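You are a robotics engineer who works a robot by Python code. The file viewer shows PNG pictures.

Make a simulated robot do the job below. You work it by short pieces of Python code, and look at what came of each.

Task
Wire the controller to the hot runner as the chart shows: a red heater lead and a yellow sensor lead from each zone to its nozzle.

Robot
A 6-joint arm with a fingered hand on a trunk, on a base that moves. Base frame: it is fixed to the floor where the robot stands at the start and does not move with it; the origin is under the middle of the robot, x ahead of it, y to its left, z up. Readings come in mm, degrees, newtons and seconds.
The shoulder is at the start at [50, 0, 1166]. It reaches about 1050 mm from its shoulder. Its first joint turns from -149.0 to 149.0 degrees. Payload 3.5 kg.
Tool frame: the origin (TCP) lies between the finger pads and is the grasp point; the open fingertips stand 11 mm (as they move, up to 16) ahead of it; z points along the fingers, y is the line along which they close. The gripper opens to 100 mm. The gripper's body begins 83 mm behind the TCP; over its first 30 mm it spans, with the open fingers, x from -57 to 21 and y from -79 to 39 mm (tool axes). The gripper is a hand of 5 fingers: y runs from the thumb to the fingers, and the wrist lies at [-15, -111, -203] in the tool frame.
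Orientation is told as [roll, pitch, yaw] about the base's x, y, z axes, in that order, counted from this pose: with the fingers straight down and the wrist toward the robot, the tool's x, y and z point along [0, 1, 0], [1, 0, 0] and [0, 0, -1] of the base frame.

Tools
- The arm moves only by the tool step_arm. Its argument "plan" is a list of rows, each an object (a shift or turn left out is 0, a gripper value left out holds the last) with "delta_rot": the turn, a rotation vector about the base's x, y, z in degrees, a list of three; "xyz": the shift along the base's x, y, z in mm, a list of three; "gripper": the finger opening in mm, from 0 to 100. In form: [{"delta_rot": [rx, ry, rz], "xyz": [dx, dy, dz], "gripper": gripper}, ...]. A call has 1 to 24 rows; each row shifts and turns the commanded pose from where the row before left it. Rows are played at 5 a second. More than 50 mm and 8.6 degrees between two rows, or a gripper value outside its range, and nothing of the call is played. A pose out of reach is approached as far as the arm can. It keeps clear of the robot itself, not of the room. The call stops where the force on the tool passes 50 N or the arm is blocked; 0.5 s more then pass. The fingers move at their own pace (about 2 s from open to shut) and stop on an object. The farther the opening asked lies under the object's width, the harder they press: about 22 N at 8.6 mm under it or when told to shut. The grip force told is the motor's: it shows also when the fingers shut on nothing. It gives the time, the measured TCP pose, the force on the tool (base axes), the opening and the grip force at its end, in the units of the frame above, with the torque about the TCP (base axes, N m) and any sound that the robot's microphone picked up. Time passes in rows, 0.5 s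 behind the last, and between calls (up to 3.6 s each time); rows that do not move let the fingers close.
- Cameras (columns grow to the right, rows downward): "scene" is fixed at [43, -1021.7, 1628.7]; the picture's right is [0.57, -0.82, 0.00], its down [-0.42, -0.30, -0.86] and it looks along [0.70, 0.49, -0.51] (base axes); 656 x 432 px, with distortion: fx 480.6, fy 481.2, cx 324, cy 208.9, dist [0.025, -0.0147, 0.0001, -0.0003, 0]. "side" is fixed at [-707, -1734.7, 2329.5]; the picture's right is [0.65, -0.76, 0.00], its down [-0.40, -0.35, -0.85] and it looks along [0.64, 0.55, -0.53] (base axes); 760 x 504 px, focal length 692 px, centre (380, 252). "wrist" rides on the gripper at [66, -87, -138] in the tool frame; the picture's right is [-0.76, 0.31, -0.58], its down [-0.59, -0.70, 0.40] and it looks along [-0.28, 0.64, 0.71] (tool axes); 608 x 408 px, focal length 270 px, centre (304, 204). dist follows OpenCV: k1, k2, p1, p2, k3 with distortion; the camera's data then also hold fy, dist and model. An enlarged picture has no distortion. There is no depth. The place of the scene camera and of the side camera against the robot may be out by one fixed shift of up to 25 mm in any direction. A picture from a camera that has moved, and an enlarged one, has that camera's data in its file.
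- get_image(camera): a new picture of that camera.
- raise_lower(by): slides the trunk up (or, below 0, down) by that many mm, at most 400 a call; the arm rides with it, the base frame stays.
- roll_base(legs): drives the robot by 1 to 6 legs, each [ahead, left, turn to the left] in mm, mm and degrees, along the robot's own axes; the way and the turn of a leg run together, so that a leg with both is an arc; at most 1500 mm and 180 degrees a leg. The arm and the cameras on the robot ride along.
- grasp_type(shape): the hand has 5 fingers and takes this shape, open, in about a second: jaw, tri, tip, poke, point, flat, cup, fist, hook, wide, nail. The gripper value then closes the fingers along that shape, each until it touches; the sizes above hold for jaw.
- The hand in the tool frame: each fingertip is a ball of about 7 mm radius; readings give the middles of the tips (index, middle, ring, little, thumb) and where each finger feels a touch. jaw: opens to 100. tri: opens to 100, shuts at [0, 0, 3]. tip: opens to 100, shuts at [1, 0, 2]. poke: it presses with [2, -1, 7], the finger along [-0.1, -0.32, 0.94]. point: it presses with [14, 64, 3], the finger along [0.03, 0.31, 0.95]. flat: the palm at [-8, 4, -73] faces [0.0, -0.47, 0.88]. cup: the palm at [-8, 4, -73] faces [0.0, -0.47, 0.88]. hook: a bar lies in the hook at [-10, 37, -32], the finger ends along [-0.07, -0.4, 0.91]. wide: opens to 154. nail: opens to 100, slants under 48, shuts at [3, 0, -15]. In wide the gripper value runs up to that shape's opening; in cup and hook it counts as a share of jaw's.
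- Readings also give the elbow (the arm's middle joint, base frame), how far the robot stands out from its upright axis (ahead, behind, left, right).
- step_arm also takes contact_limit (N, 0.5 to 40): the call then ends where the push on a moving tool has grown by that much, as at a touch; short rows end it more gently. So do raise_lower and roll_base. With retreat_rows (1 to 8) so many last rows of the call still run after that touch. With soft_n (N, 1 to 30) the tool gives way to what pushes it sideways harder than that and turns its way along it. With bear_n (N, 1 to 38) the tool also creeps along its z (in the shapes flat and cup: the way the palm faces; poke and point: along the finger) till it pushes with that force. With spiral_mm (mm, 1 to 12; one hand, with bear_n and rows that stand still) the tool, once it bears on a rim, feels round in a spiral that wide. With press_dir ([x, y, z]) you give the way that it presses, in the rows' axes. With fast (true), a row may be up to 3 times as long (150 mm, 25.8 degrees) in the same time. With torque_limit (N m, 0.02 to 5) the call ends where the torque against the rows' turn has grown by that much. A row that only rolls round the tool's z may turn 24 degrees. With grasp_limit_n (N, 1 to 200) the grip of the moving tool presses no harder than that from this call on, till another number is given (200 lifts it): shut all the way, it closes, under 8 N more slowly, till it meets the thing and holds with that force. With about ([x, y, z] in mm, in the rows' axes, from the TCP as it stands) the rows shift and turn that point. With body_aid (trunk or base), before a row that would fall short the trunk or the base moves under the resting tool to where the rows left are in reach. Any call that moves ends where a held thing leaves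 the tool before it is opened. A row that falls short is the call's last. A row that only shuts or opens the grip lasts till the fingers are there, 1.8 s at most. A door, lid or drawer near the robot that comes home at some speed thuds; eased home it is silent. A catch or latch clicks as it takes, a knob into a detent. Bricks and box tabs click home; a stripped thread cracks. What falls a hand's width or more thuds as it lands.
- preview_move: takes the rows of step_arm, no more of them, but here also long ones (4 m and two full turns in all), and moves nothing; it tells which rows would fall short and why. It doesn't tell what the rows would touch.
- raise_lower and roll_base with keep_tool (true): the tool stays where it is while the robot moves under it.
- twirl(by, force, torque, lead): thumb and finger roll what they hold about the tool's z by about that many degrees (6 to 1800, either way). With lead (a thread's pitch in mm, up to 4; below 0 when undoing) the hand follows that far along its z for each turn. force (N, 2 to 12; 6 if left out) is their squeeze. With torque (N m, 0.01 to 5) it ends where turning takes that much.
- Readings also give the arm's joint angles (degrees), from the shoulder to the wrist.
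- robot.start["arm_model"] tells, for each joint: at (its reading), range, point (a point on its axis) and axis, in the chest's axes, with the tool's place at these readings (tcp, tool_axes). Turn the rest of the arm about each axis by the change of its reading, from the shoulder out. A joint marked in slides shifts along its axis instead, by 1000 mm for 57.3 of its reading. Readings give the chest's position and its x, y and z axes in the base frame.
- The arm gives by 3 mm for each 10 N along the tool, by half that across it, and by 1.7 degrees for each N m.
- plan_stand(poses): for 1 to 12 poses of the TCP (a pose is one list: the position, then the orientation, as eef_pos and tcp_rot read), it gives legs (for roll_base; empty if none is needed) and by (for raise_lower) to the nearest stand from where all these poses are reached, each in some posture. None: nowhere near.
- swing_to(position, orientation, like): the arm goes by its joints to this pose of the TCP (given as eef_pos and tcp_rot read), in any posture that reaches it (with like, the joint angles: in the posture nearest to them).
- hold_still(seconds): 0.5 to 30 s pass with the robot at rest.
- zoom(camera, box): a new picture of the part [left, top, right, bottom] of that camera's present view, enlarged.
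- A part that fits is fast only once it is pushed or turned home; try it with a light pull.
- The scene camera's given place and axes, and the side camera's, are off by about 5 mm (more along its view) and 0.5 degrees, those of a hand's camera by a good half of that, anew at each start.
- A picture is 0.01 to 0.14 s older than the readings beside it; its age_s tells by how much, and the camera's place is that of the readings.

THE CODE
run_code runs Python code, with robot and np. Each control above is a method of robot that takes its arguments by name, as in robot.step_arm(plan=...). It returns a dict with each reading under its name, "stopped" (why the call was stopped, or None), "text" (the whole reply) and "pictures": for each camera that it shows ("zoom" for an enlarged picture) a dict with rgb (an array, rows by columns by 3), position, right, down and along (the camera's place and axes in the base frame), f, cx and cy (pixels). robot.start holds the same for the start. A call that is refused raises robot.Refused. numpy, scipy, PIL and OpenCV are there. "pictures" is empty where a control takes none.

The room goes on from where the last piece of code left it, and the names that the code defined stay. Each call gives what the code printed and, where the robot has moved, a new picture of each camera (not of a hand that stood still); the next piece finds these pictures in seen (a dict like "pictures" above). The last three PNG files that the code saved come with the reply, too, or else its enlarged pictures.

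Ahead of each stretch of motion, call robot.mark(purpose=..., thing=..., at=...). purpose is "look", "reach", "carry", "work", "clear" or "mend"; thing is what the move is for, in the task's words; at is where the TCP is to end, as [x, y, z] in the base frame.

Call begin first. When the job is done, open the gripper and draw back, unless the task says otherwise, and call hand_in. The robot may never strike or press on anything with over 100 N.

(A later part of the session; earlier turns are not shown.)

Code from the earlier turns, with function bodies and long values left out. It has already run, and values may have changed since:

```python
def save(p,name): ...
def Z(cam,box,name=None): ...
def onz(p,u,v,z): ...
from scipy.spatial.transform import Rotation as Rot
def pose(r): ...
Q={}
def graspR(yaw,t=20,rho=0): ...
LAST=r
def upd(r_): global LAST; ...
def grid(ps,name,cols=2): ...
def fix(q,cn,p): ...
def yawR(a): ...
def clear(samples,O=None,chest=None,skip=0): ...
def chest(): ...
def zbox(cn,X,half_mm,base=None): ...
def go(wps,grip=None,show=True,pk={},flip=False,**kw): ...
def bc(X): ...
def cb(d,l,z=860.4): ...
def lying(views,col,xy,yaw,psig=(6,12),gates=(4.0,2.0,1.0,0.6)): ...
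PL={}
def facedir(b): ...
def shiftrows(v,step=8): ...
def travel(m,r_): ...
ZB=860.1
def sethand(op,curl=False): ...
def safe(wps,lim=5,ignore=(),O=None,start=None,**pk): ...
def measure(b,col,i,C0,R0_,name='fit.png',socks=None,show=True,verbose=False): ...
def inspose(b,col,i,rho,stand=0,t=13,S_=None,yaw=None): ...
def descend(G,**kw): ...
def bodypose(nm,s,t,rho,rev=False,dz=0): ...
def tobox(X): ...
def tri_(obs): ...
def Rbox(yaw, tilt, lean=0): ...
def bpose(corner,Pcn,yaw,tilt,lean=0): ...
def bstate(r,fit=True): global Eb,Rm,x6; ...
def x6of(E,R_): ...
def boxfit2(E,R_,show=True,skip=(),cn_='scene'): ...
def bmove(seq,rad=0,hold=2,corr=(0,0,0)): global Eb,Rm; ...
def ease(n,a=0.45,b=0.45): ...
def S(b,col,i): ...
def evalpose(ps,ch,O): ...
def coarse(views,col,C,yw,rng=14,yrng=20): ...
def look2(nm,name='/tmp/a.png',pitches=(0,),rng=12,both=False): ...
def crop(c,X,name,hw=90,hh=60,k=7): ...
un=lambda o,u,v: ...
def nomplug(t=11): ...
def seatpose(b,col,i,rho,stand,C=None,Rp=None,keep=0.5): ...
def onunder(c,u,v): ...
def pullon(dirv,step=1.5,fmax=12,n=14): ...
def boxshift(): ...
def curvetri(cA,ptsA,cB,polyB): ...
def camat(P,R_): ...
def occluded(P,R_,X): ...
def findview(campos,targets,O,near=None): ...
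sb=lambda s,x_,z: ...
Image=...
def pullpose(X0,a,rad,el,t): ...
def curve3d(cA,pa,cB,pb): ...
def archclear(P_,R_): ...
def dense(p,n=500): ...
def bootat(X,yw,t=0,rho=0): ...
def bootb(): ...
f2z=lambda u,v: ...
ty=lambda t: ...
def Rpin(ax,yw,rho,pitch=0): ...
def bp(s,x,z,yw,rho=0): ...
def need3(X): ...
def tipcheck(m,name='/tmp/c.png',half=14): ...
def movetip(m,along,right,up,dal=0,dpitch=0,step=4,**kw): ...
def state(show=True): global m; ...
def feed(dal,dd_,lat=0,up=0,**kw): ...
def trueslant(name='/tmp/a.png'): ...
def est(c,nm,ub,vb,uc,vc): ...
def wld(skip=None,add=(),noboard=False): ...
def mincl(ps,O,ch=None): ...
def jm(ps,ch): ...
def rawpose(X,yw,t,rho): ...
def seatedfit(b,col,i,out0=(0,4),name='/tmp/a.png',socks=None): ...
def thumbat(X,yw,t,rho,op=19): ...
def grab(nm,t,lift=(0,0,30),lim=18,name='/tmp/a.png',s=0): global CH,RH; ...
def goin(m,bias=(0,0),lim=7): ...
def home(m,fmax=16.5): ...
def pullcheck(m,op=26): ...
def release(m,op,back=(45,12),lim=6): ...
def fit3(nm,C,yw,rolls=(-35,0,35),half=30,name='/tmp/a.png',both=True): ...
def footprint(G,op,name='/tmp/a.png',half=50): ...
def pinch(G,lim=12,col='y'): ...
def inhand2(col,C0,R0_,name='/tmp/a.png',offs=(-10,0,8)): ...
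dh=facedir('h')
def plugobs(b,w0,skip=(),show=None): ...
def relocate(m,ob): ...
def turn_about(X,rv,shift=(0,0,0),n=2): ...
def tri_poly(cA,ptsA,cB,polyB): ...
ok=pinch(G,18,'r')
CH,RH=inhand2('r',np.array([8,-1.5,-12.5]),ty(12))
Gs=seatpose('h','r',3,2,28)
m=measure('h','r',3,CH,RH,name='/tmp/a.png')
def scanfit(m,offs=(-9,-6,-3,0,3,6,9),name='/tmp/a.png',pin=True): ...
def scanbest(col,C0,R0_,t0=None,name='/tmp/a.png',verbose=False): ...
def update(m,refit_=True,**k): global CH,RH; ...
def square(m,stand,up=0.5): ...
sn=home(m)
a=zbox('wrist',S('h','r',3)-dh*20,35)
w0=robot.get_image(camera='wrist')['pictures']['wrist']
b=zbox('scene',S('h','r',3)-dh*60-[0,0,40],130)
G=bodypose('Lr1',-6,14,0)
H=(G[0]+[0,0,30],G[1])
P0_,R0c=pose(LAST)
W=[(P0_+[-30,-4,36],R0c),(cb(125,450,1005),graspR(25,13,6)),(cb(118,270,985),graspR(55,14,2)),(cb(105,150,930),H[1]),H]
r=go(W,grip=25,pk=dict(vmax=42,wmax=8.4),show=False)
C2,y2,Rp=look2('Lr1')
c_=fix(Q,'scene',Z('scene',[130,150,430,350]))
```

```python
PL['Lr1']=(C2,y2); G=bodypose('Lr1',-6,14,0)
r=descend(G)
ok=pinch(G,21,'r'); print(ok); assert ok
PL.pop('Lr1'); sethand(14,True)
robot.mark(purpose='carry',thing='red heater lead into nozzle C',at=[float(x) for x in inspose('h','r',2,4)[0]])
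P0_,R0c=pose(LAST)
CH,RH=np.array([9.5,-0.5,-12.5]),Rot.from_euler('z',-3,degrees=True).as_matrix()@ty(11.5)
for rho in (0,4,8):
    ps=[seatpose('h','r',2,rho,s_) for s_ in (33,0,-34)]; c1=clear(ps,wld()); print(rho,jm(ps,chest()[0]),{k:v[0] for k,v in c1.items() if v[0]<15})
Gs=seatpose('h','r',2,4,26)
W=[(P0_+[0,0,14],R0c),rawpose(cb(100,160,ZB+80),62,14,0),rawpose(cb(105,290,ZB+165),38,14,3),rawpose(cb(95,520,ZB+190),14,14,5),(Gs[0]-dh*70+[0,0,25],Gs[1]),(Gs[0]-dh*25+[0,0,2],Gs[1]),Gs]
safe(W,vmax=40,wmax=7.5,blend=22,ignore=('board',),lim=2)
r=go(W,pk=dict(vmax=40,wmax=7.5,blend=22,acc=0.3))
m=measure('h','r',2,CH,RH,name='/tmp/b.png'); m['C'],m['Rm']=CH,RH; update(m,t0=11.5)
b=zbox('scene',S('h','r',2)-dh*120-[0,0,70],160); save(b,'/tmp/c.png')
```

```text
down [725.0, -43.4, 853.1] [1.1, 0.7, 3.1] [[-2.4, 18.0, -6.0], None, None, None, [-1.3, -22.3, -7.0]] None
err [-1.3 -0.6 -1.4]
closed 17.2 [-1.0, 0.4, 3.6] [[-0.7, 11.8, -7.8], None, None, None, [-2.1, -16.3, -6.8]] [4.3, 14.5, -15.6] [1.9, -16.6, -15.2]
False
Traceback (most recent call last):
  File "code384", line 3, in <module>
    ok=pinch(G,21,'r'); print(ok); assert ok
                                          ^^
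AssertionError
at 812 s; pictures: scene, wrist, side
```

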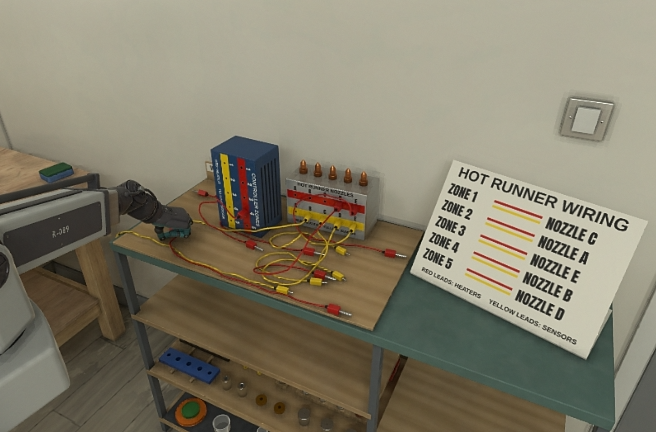

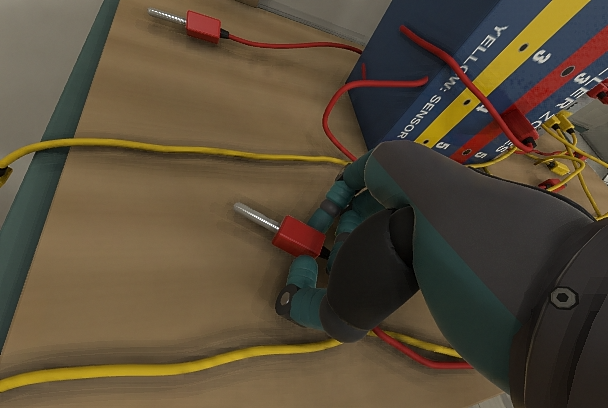

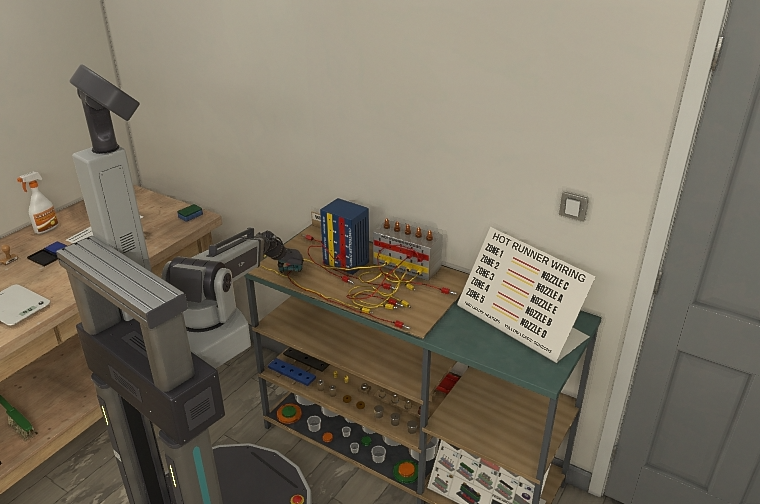

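```python
r=upd(robot.step_arm(plan=[{'xyz':[0,0,1.5],'gripper':0},{},{}])); tt=r.get('touch'); print(r['grip_width'],r['grasp_force'],r['force'],tt)
assert r['grasp_force']>15 and 12<tt[0][1]-tt[4][1]<20
PL.pop('Lr1'); sethand(14,True)
robot.mark(purpose='carry',thing='red heater lead into nozzle C',at=[float(x) for x in inspose('h','r',2,4)[0]])
P0_,R0c=pose(LAST)
CH,RH=np.array([9.5,-0.5,-12.5]),Rot.from_euler('z',-3,degrees=True).as_matrix()@ty(11.5)
for rho in (0,4,8):
    ps=[seatpose('h','r',2,rho,s_) for s_ in (33,0,-34)]; c1=clear(ps,wld()); print(rho,jm(ps,chest()[0]),{k:v[0] for k,v in c1.items() if v[0]<15})
Gs=seatpose('h','r',2,4,26)
W=[(P0_+[0,0,14],R0c),rawpose(cb(108,160,ZB+80),62,14,0),rawpose(cb(110,290,ZB+165),38,14,3),rawpose(cb(95,520,ZB+190),14,14,5),(Gs[0]-dh*70+[0,0,25],Gs[1]),(Gs[0]-dh*25+[0,0,2],Gs[1]),Gs]
safe(W,vmax=40,wmax=7.5,blend=22,ignore=('board',),lim=2)
r=go(W,pk=dict(vmax=40,wmax=7.5,blend=22,acc=0.3))
m=measure('h','r',2,CH,RH,name='/tmp/b.png'); m['C'],m['Rm']=CH,RH; update(m,t0=11.5)
b=zbox('scene',S('h','r',2)-dh*120-[0,0,70],160); save(b,'/tmp/c.png')
```

```text
10.2 9.4 [-0.3, -0.5, 1.0] [[5.0, 7.3, -14.9], None, None, None, [1.5, -7.9, -13.5]]
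Traceback (most recent call last):
  File "code385", line 2, in <module>
    assert r['grasp_force']>15 and 12<tt[0][1]-tt[4][1]<20
           ^^^^^^^^^^^^^^^^^^^^^^^^^^^^^^^^^^^^^^^^^^^^^^^
AssertionError
at 813 s; pictures: scene, wrist, side
```

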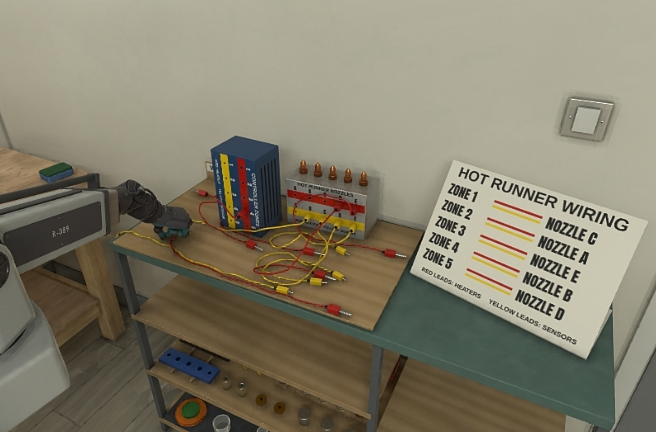

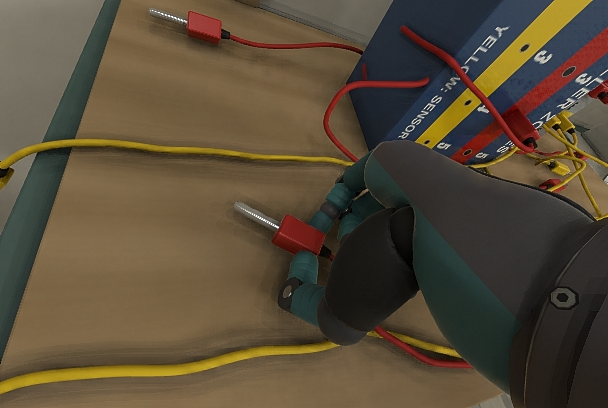

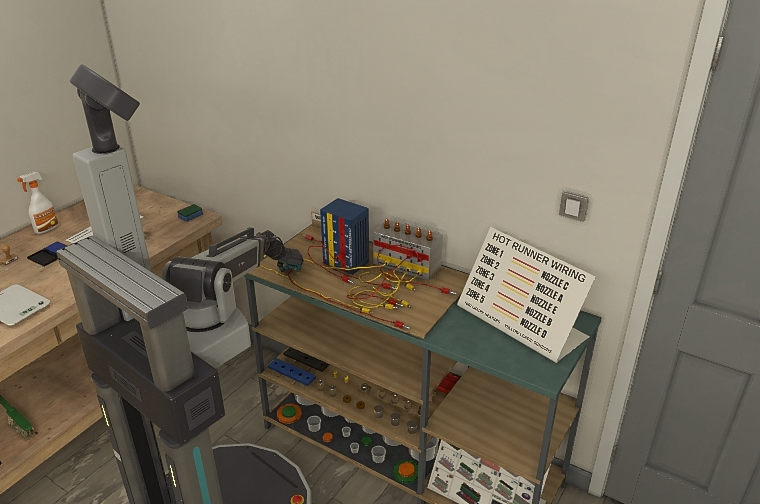

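```python
PL.pop('Lr1'); sethand(14,True)
robot.mark(purpose='carry',thing='red heater lead into nozzle C',at=[float(x) for x in inspose('h','r',2,4)[0]])
P0_,R0c=pose(LAST)
CH,RH=np.array([9.5,-0.5,-12.5]),Rot.from_euler('z',-3,degrees=True).as_matrix()@ty(11.5)
for rho in (0,4,8):
    ps=[seatpose('h','r',2,rho,s_) for s_ in (33,0,-34)]; c1=clear(ps,wld()); print(rho,jm(ps,chest()[0]),{k:v[0] for k,v in c1.items() if v[0]<15})
Gs=seatpose('h','r',2,4,26)
W=[(P0_+[0,0,14],R0c),rawpose(cb(108,160,ZB+80),62,14,0),rawpose(cb(110,290,ZB+165),38,14,3),rawpose(cb(95,520,ZB+190),14,14,5),(Gs[0]-dh*70+[0,0,25],Gs[1]),(Gs[0]-dh*25+[0,0,2],Gs[1]),Gs]
safe(W,vmax=40,wmax=7.5,blend=22,ignore=('board',),lim=2)
r=go(W,pk=dict(vmax=40,wmax=7.5,blend=22,acc=0.3))
m=measure('h','r',2,CH,RH,name='/tmp/b.png'); m['C'],m['Rm']=CH,RH; update(m,t0=11.5)
b=zbox('scene',S('h','r',2)-dh*120-[0,0,70],160); save(b,'/tmp/c.png')
```

```text
0 25 {'c': -2.4, 'h': 9.5, 'hr3': 7.3, 'hr3b': 12.8}
4 25 {'c': 11.5, 'h': 9.5, 'hr3': 5.1, 'hr3b': 10.7}
8 24 {'h': 9.5, 'hr3': 3.1, 'hr3b': 8.6}
rows 18 [] {}
stopped: None | t: 818.2 | eef_pos: [905.1, -393.3, 943.8] | tcp_rot: [11.5, 3.9, -81.6] | force: [1.2, -0.3, -0.5] | moment: [-0.01, 0.03, -0.01] | grip_width: 10.7 | grasp_force: 9.3 | fingertips: [[4.4, 13.0, -14.2], [-8.3, -14.9, -50.1], [-23.3, -20.0, -54.7], [-32.0, -17.0, -63.3], [2.7, -13.2, -14.6]] | touch: [[2.4, 8.5, -15.0], None, None, None, [1.3, -7.8, -13.4]] | joint angles: [1.4, 84.2, 0.0, 10.8, -32.7, -70.5, 91.9] | joints allow a turn about the tool's z of: [100.0, -240.0]
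shift [1.15, 1.81, 2.14, -0.09, -0.04, 0.0] {('y', 0): (0.62, [-0.0, 0.3]), ('r', 0): (0.49, [0.0, -0.2])}
plug [  9.5   0.6 -11.9] [17.6  1.4  1.3] [(458, 37)] cost 62.1 | tip [50.9  1.7  1.2] | tip-socket along,right,up [-25.5, 6.31, -8.26] axis right,up deg [ 4.2 -6.1]
in hand [ 10.5  -0.4 -13.2] [13.4 -1.5 -2.3] [(440, 36)] cost 18.8 tips yaw -3.7 scores [6, -18, -32, -18, 24, 31, 42, 45, -33]
tip-socket along,right,up [-24.45, 3.51, -3.43] axis right,up [ 1.7 -1.7]
at 818 s; pictures: scene, wrist, side, b.png, a.png, c.png
```

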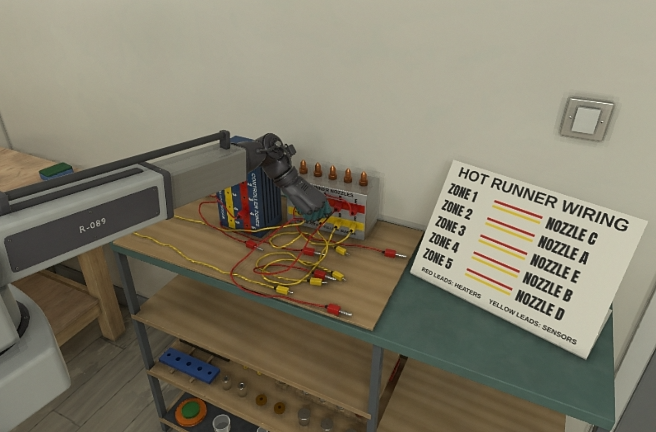

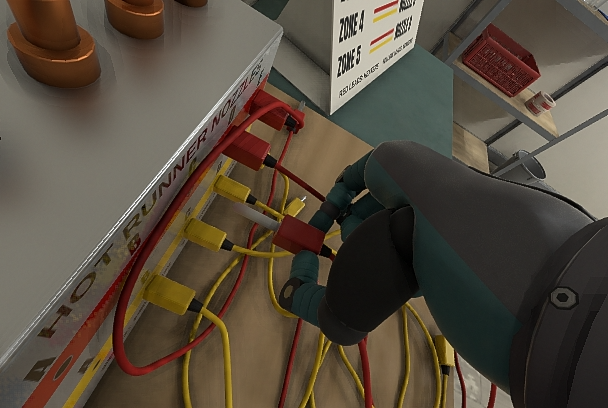

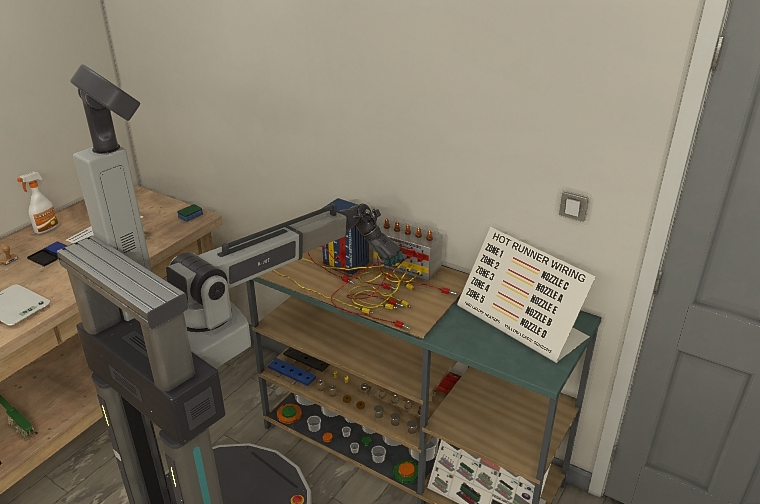

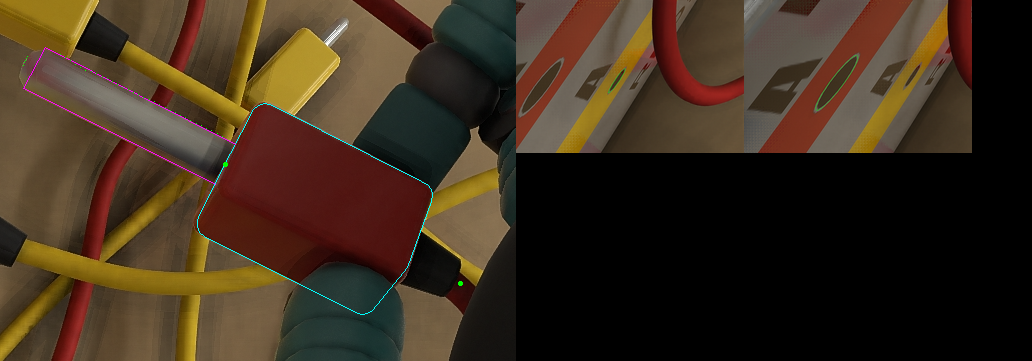

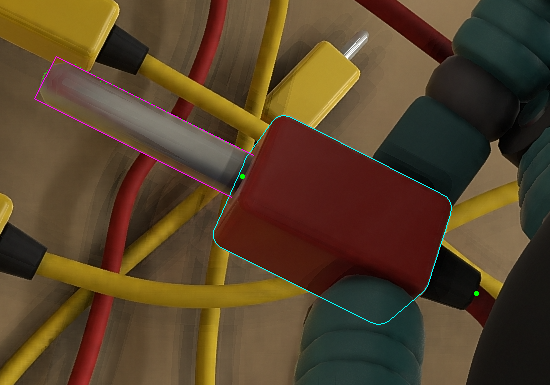

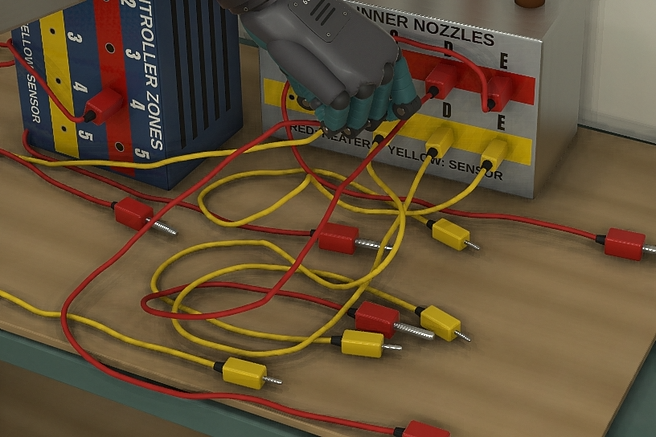

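```python
r=upd(robot.step_arm(plan=[{'gripper':0},{}],grasp_limit_n=19)); print(r['grip_width'],r['grasp_force'],r.get('touch'))
w0=robot.get_image(camera='wrist')['pictures']['wrist']; ob=plugobs('h',w0,skip=(('r',4),('y',4))); relocate(m,ob); update(m,t0=12)
```

```text
10.7 8.6 [[3.2, 9.1, -14.6], None, None, None, [1.3, -6.8, -12.6]]
('r', 3) off along,right,up [2.28, -0.37, 0.59] roll 4 [(532, 0)] 14.0
('y', 1) off along,right,up [2.23, -1.46, 1.28] roll 34 [(667, 0)] 27.9
('y', 2) off along,right,up [2.26, -0.97, 1.34] roll 1 [(538, 0)] 19.2
('y', 3) off along,right,up [2.23, 0.0, -0.1] roll 36 [(424, 0)] 13.8
shift [1.78, 1.89, 1.83, -0.03, -0.02, -0.02] res [0.1, -0.2, 0.4, -0.5, -0.1, 0.6, -0.4, 0.2] tip-socket along,right,up [-25.03, 3.6, -3.02]
in hand [ 10.4  -0.3 -13.2] [13.2 -1.8 -2. ] [(436, 37)] cost 16.5 tips yaw -3.7 scores [3, -20, -35, -20, 21, 32, 38, 42, -35]
tip-socket along,right,up [-24.98, 3.59, -2.91] axis right,up [ 1.5 -1.5]
at 819 s; pictures: scene, wrist, side, a.png
```

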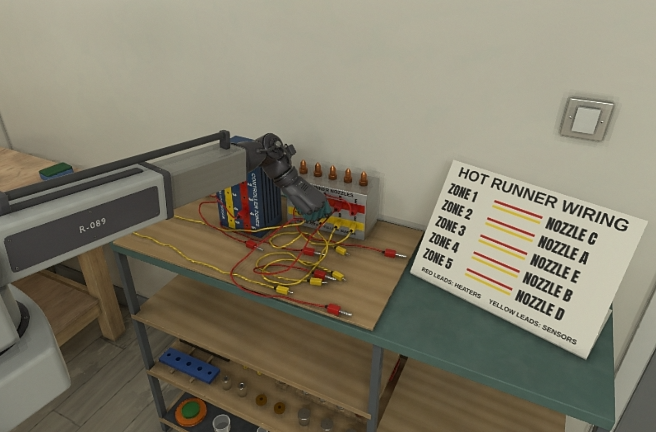

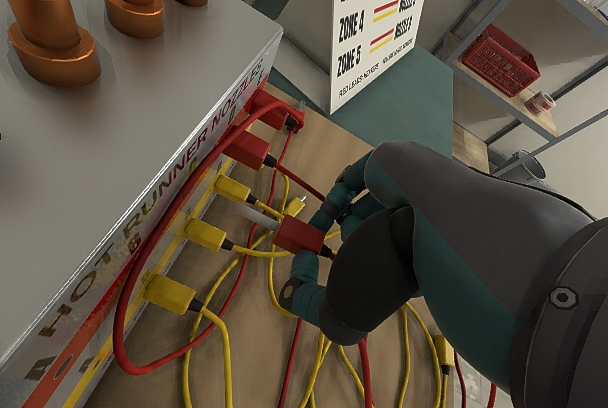

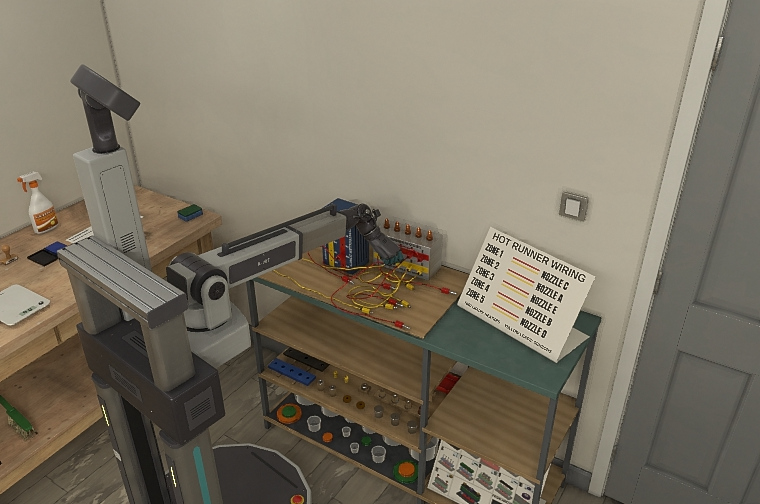

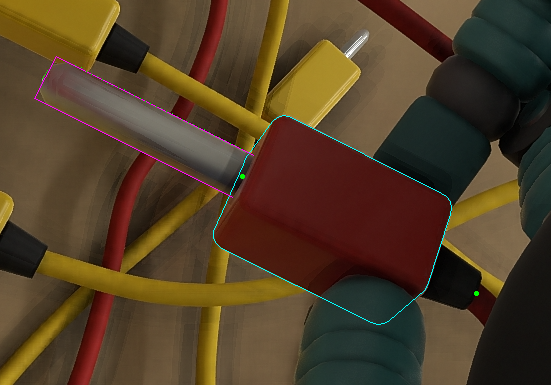

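```python
robot.mark(purpose='work',thing='red heater lead into nozzle C',at=[float(x) for x in seatpose('h','r',2,4,-29.5)[0]])
square(m,8); update(m,t0=12.5,name=None)
r,dp=goin(m)
print(r['moment'],r['fingertips'][0],r['fingertips'][4],r['grasp_force'])
a=zbox('wrist',S('h','r',2)-dh*22,32); save(a,'/tmp/a.png')
```

```text
in hand [ 10.8  -0.7 -13.7] [10.6 -3.7 -3.2] [(380, 36)] cost 49.8 tips yaw -3.5 scores [6, 4, 13, 12, 8, 44, 51, 57, 25]
tip-socket along,right,up [-7.35, -1.7, 1.38] axis right,up [-1.7  3.3]
depth 13.1 [-0.2, 1.6, -0.2] None stopped in row 6: the force on the tool changed by as much as was asked; the commanded pose now lies on the row's line, as far along as the tool got
[-0.05, -0.02, -0.03] [5.2, 11.0, -15.1] [1.2, -12.2, -15.9] 15.6
at 823 s; pictures: scene, wrist, side, a.png
```

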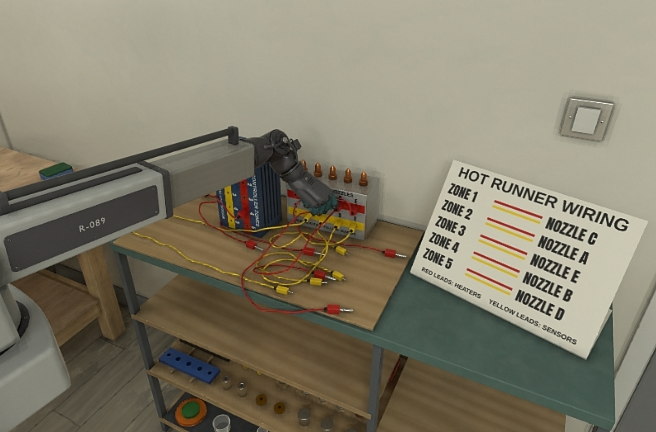

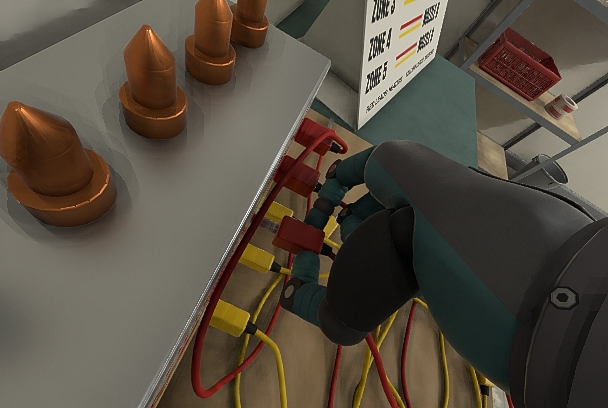

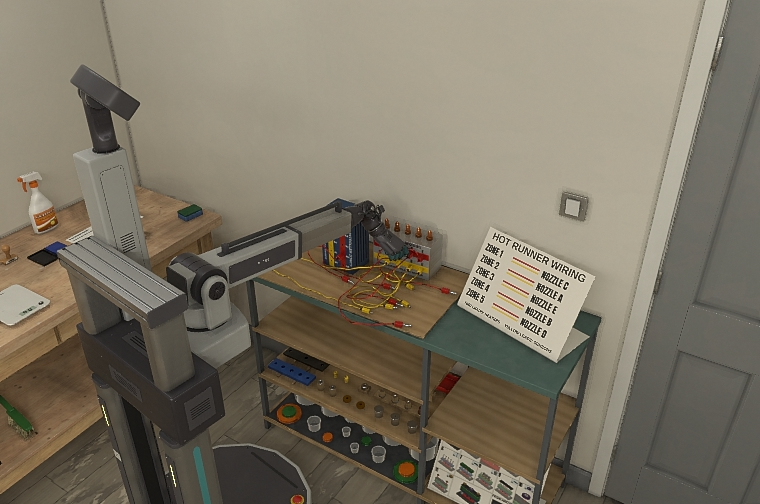

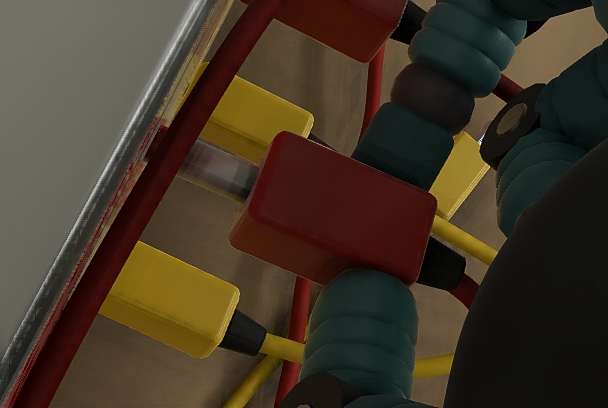

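```python
sn=home(m); print('snap',sn,LAST['moment'],LAST.get('touch'),LAST['grasp_force'])
a=zbox('wrist',S('h','r',2)-dh*20,35); b=zbox('scene',S('h','r',2),50); grid([a,b],'/tmp/a.png')
```

```text
depth 19.6 [-7.8, -1.3, -1.0] None stopped in row 6: the force on the tool changed by as much as was asked; the commanded pose now lies on the row's line, as far along as the tool got
depth 23.2 [-7.4, -0.1, -0.2] None None
depth 24.4 [-10.3, 1.6, 0.0] None None
depth 24.5 [-15.8, 2.0, 1.0] None None
depth 26.2 [-16.5, 1.7, 0.1] None None
depth 27.7 [-21.0, 0.9, -0.1] None None
snap False [-0.02, -0.35, -0.17] [[6.8, 7.9, -15.0], None, None, None, [-0.4, -7.0, -13.6]] 18.9
at 827 s; pictures: scene, wrist, side, a.png
```

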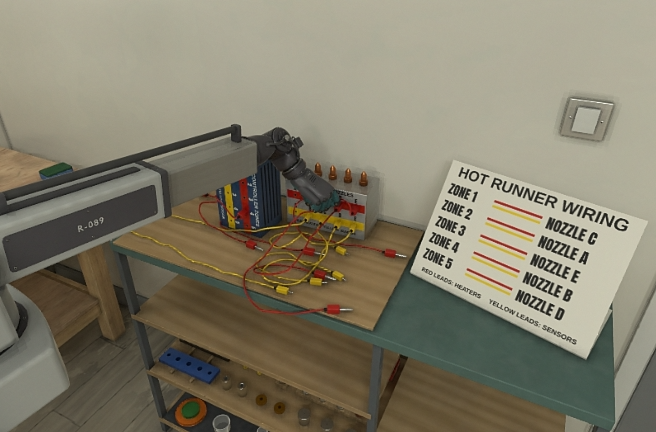

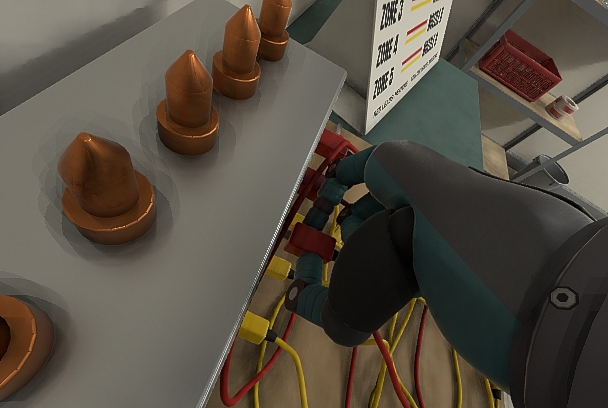

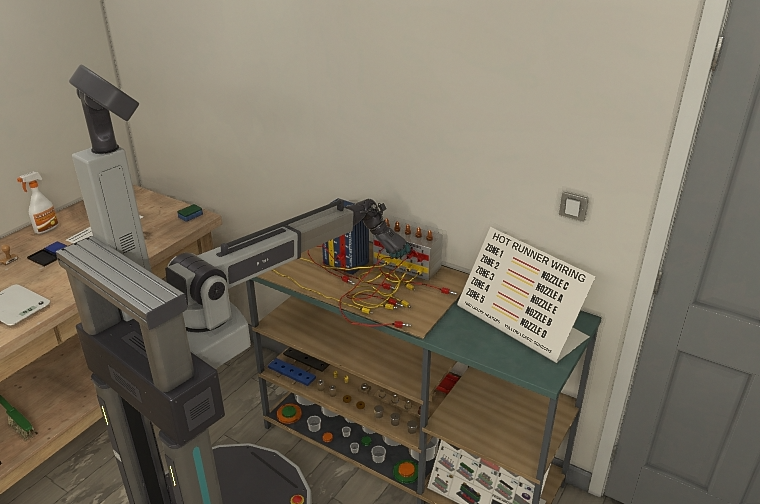

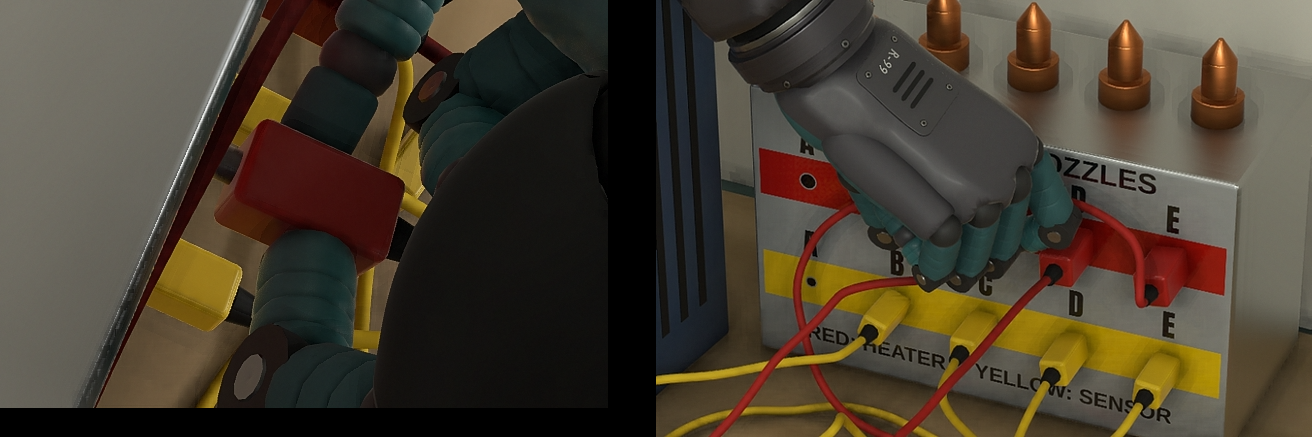

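```python
def home2(m,fmax=17,n=12,step=2.6,k=0.33,sn=False):
    dd=facedir(m['b']); r=LAST
    for i in range(n):
        F=np.array(r['force']); f=-F@dd; lat=F+dd*f; lat=lat*k*(np.linalg.norm(lat)>1.3); lat=lat*min(1,1.8/max(np.linalg.norm(lat),1e-6))
        if sn and f>fmax-2.5: break
        if f>fmax+1.5 and np.linalg.norm(lat)<0.4: break
        adv=np.clip((fmax+1-f)*0.45,-2,step if f>7 else 4.5)
        r=upd(robot.step_arm(plan=[{'xyz':[float(x) for x in dd*adv+lat]}])); sn=sn or 'snap' in str(r.get('heard'))
        F=np.array(r['force']); U=yawR(Q[m['b']+'a'])[:,0]; print('depth',round(travel(m,r),1),'F along,right,up',np.round([F@dd,F@U,F[2]],1).tolist(),r['moment'],r.get('heard'))
        if r['stopped']: print(r['stopped']); break
    return sn
sn=home2(m,n=7); print(sn)
a=zbox('wrist',S('h','r',2)-dh*20,35); save(a,'/tmp/a.png')
```

```text
depth 27.6 F along,right,up [-16.1, -1.8, 1.3] [0.0, -0.29, -0.16] None
depth 28.0 F along,right,up [-17.9, -0.8, -0.9] [0.05, -0.32, -0.18] None
depth 28.1 F along,right,up [-16.7, -0.6, -2.0] [0.03, -0.31, -0.17] None
depth 30.8 F along,right,up [-10.2, 0.0, 0.1] [-0.03, -0.17, -0.12] None
depth 33.5 F along,right,up [-9.3, 0.4, 1.4] [0.01, -0.15, -0.03] None
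depth 36.1 F along,right,up [-8.7, -0.4, 0.9] [0.02, -0.13, -0.03] None
depth 40.9 F along,right,up [-9.4, -0.5, 0.2] [-0.01, -0.18, -0.03] snap
True
at 831 s; pictures: scene, wrist, side, a.png
```

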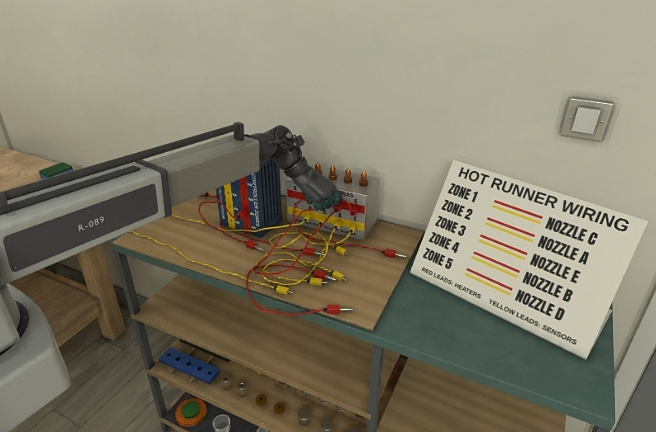

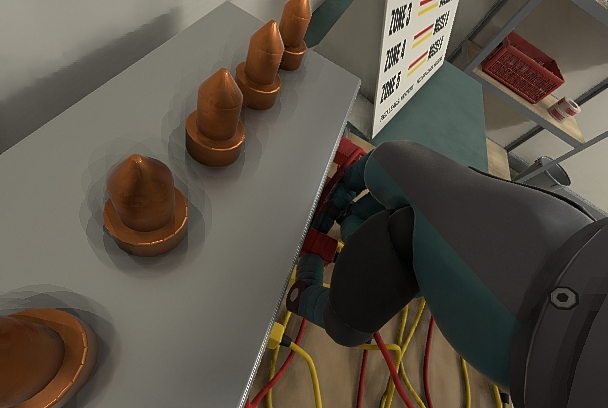

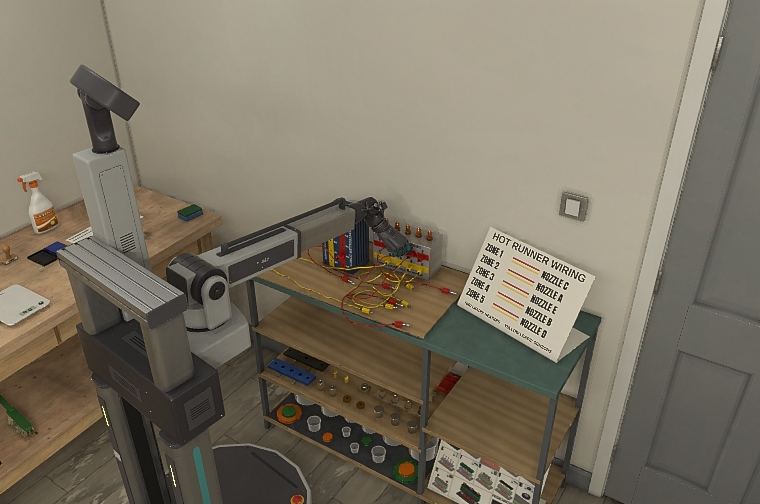

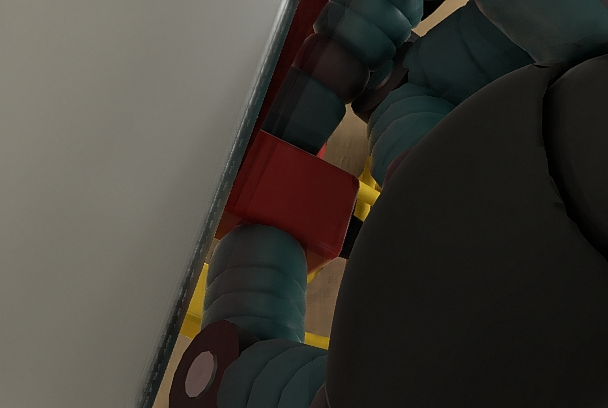

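```python
sn=home2(m,n=3,sn=True); f=pullcheck(m); r=release(m,24,back=(66,8))
w0=robot.get_image(camera='wrist')['pictures']['wrist']; ob=plugobs('h',w0)
c_=fix(Q,'scene',Z('scene',[130,150,430,350])); Image.fromarray(np.asarray(c_['rgb'])).resize((1312,874),Image.LANCZOS).save('/tmp/b.png')
```

```text
depth 40.3 F along,right,up [-14.4, -0.9, 0.3] [-0.02, -0.24, -0.04] None
depth 40.6 F along,right,up [-17.6, -1.5, -0.2] [-0.02, -0.29, -0.11] None
pull 3.0 depth 40.6 -> 38.8 [3.0, 0.1, 2.4] None
back [901.7, -392.7, 953.0] [-0.3, -0.2, 0.3] None
('r', 2) off along,right,up [1.9, -1.84, -0.26] roll 36 [(562, 0)] 49.1
('r', 3) off along,right,up [1.72, -2.13, 0.16] roll -3 [(507, 0)] 40.6
('r', 4) off along,right,up [2.03, -2.32, 0.17] roll -7 [(395, 0)] 25.5
('y', 1) off along,right,up [1.65, -2.37, 0.05] roll 36 [(566, 0)] 36.8
('y', 2) off along,right,up [1.88, -1.83, -0.02] roll 2 [(494, 0)] 38.0
('y', 3) off along,right,up [1.99, -1.92, -0.01] roll 38 [(263, 0)] 13.6
('y', 4) off along,right,up [2.03, -2.21, -0.02] roll 0 [(86, 0)] 2.5
at 838 s; pictures: scene, wrist, side, b.png
```

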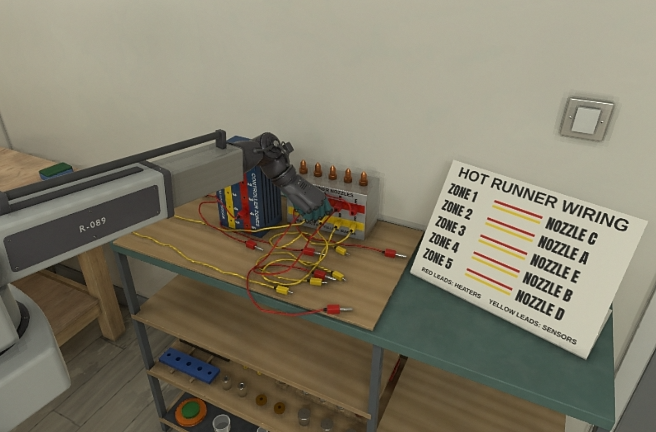

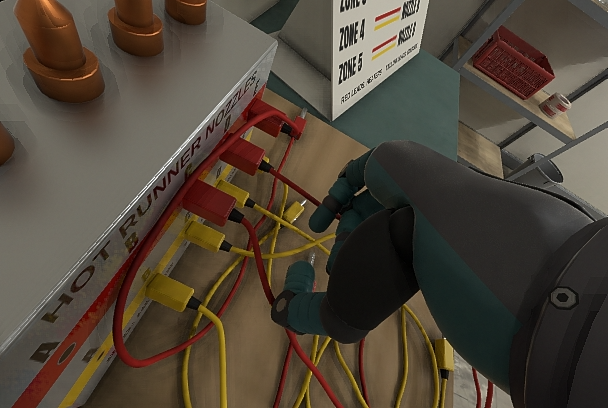

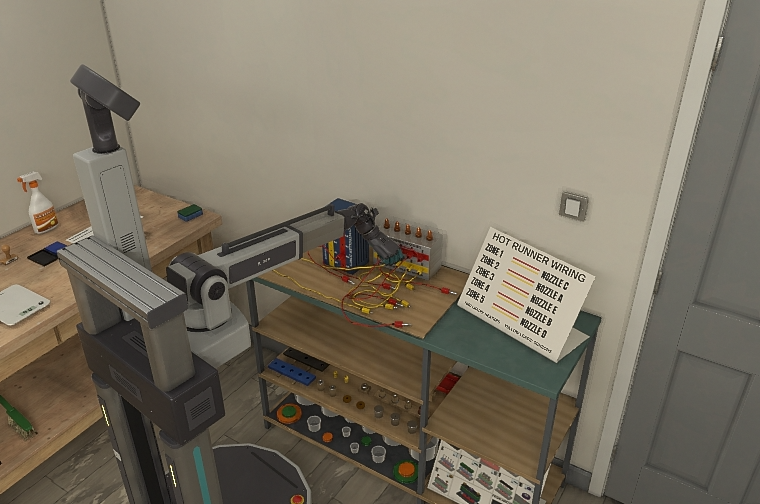

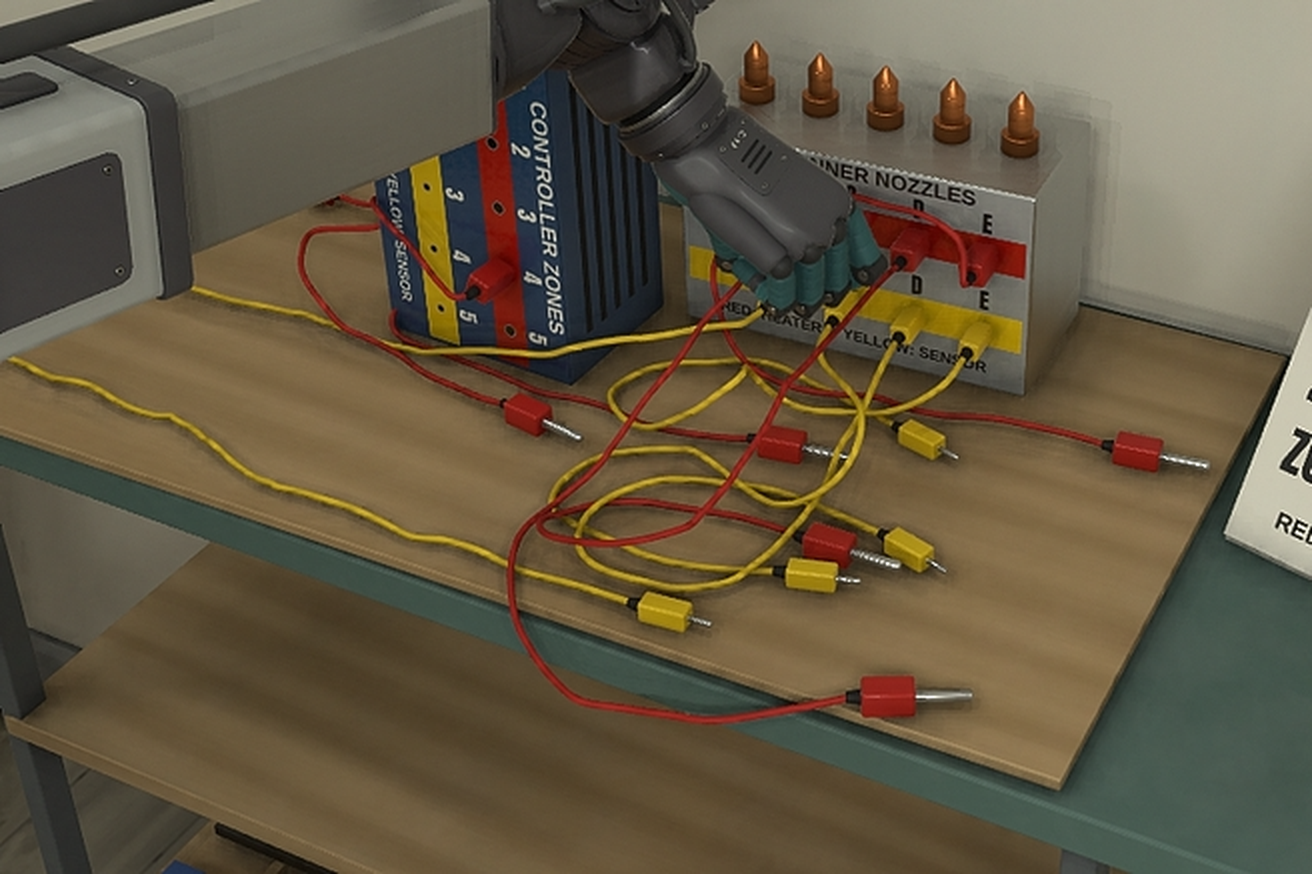

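```python
X=onz(c_,528/2,416/2,868); T=onz(c_,578/2,437/2,868); yw=np.degrees(np.arctan2(*(T-X)[1::-1])); cs=fix(Q,'scene',zbox('scene',X,22)); C_,y_,n=lying([cs],'r',X[:2],yw); print(C_,bc(C_),y_,n); PL['Rr3']=(C_,y_)
sethand(24)
for s in (0,6):
  for t in (4,10):
    for rho in (0,-5):
      for dy in (0,12):
        G=rawpose(C_+yawR(y_)[:,0]*s+[0,0,0.6],y_+180+dy,t,rho); e=evalpose([G],chest()[0],wld('Rr3',noboard=True)); cl=clear([G],wld('Rr3'))
        print(s,t,rho,dy,e[0],e[1],{k:(v[0],v[2]) for k,v in cl.items() if v[0]<10})
```

```text
[ 802.7 -261.2  868.1] [140.3 364.3] -90.37000176488527 [(165, 34)]
0 4 0 0 35 3.6 {'c': (-0.8, 4), 'board': (1.4, 3)}
0 4 0 12 35 4.1 {'c': (-5.4, 4), 'board': (1.4, 3)}
0 4 -5 0 33 3.0 {'c': (0.5, 4), 'board': (-0.1, 0)}
0 4 -5 12 34 3.5 {'c': (-2.7, 4), 'board': (-0.1, 0)}
0 10 0 0 35 3.7 {'c': (2.1, 4), 'board': (1.4, 3)}
0 10 0 12 35 4.5 {'c': (-5.2, 4), 'board': (1.4, 3)}
0 10 -5 0 33 3.1 {'c': (3.1, 4), 'board': (-0.2, 0)}
0 10 -5 12 34 3.9 {'c': (-2.7, 4), 'board': (-0.2, 0)}
6 4 0 0 35 3.6 {'c': (5.0, 4), 'board': (1.4, 3)}
6 4 0 12 35 4.2 {'c': (-2.6, 4), 'board': (1.4, 3)}
6 4 -5 0 33 3.0 {'c': (5.8, 4), 'board': (-0.1, 0)}
6 4 -5 12 34 3.5 {'c': (-0.4, 4), 'board': (-0.1, 0)}
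6 10 0 0 35 3.7 {'c': (8.0, 4), 'board': (1.4, 3)}
6 10 0 12 35 4.5 {'c': (-0.3, 4), 'board': (1.4, 3)}
6 10 -5 0 33 3.1 {'c': (8.6, 4), 'board': (-0.2, 0)}
6 10 -5 12 34 3.9 {'c': (1.4, 4), 'board': (-0.2, 0)}
at 838 s; pictures: 1997_zoom.png
```

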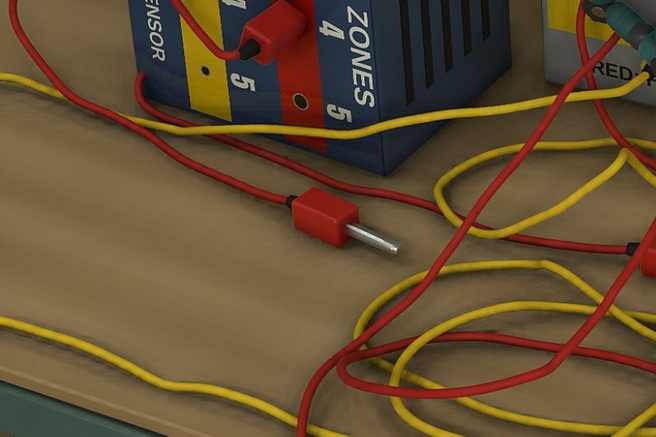

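```python
G=rawpose(C_+yawR(y_)[:,0]*3+[0,0,0.8],87,7,-1); H=(G[0]+[-4,-3,30],G[1]); P0_,R0c=pose(LAST)
W=[(P0_+[-30,-4,36],R0c),(cb(125,440,1000),graspR(50,10,4)),(cb(130,378,935),graspR(85,7,-1)),H]
safe(W,ignore=('Rr3','board'),vmax=32,wmax=8.4,blend=15,lim=3)
robot.mark(purpose='reach',thing='red heater lead for nozzle B',at=[float(x) for x in G[0]])
r=go(W,grip=24,pk=dict(vmax=32,wmax=8.4,blend=15),show=False); print(r['force'],r.get('touch'))
C2,y2,Rp=look2('Rr3')
```

```text
rows 14 [] {'c': (9.6, 12, 4)}
[-0.6, 0.5, -0.1] None
Rr3 was [ 802.7 -261.2] -90.4 now [ 804.2 -260.1  868.1] pitch,yaw,roll [ -0.1 -90.2  -0.3] [(412, 22)] 24.6
at 841 s; pictures: scene, wrist, side, a.png
```

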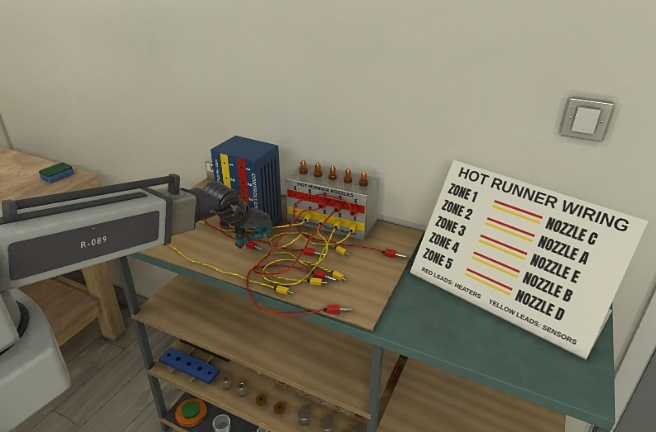

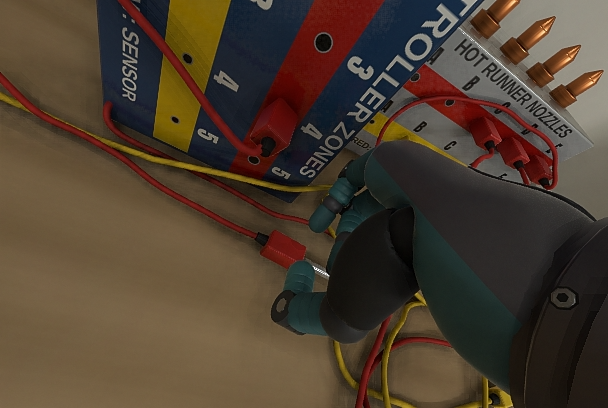

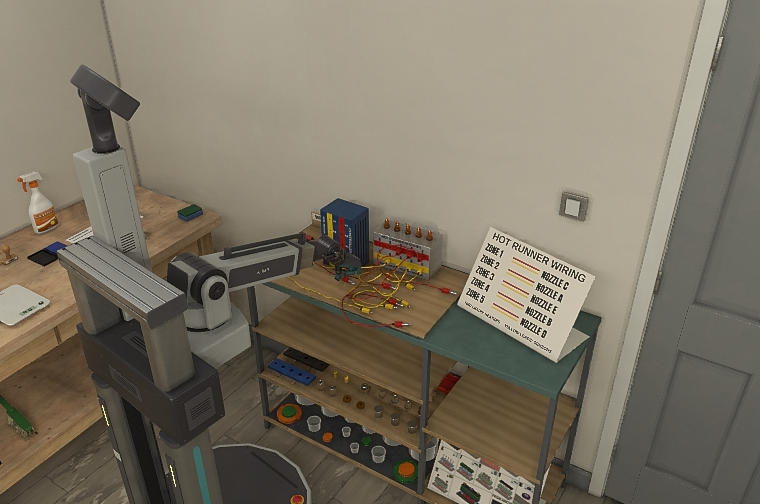

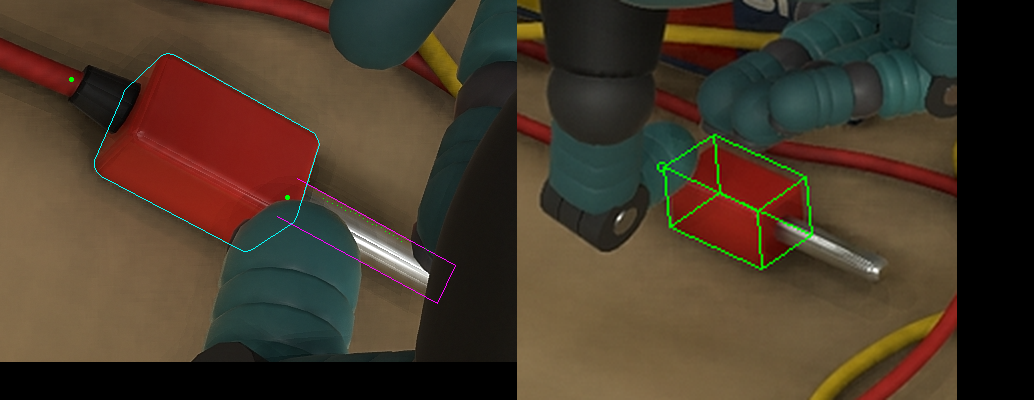

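```python
PL['Rr3']=(C2,y2); G=rawpose(C2+yawR(y2)[:,0]*3+[0,0,1.2],88,6,-1)
r=descend(G); ok=pinch(G,12,'r'); print(ok); assert ok
PL.pop('Rr3'); sethand(14,True); P0_,R0c=pose(LAST)
Gd=rawpose(cb(90,168,ZB+8.6),122,5,0)
W=[(P0_+[-3,0,10],R0c),rawpose(cb(120,330,ZB+24),90,6,0),rawpose(cb(106,220,ZB+26),108,5,0),(Gd[0]+[0,0,7],Gd[1])]
safe(W,ignore=('board',),vmax=26,wmax=7,blend=10,lim=3)
robot.mark(purpose='carry',thing='red heater lead for nozzle B',at=[float(x) for x in Gd[0]])
r=go(W,pk=dict(vmax=26,wmax=7,blend=10),show=False)
r=upd(robot.step_arm(plan=shiftrows([0,0,-9],3),contact_limit=2.5)); print(r['eef_pos'],r['force'],r.get('touch'),r['stopped'])
r=upd(robot.step_arm(plan=[{'gripper':36}])); sethand(36); print(r['force'],r.get('touch'))
X=cb(90,168,868); a=zbox('wrist',X,55); b=zbox('scene',X,90); grid([a,b],'/tmp/a.png')
```

```text
down [805.6, -265.3, 854.2] [0.2, -0.7, 0.8] None None
err [-0.6 -0.3  0.3]
closed 10.9 [-0.8, 0.7, 0.0] [[2.8, 7.3, -15.4], None, None, None, [2.1, -9.6, -13.4]] [4.9, 11.7, -15.7] [2.9, -15.3, -15.6]
True
rows 11 [] {'c': (9.5, 0, 4), 'board': (8.4, 9, 3), 'cr3': (1.5, 2, 4), 'cr3b': (-5.9, 2, 4)}
Traceback (most recent call last):
  File "code394", line 6, in <module>
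    safe(W,ignore=('board',),vmax=26,wmax=7,blend=10,lim=3)
    ~~~~^^^^^^^^^^^^^^^^^^^^^^^^^^^^^^^^^^^^^^^^^^^^^^^^^^^
  File "code79", line 5, in safe
    assert not bad and all(v[0]>lim for k,v in cl.items() if not any(k.startswith(g) for g in ignore))
           ^^^^^^^^^^^^^^^^^^^^^^^^^^^^^^^^^^^^^^^^^^^^^^^^^^^^^^^^^^^^^^^^^^^^^^^^^^^^^^^^^^^^^^^^^^^
AssertionError
at 843 s; pictures: scene, wrist, side
```

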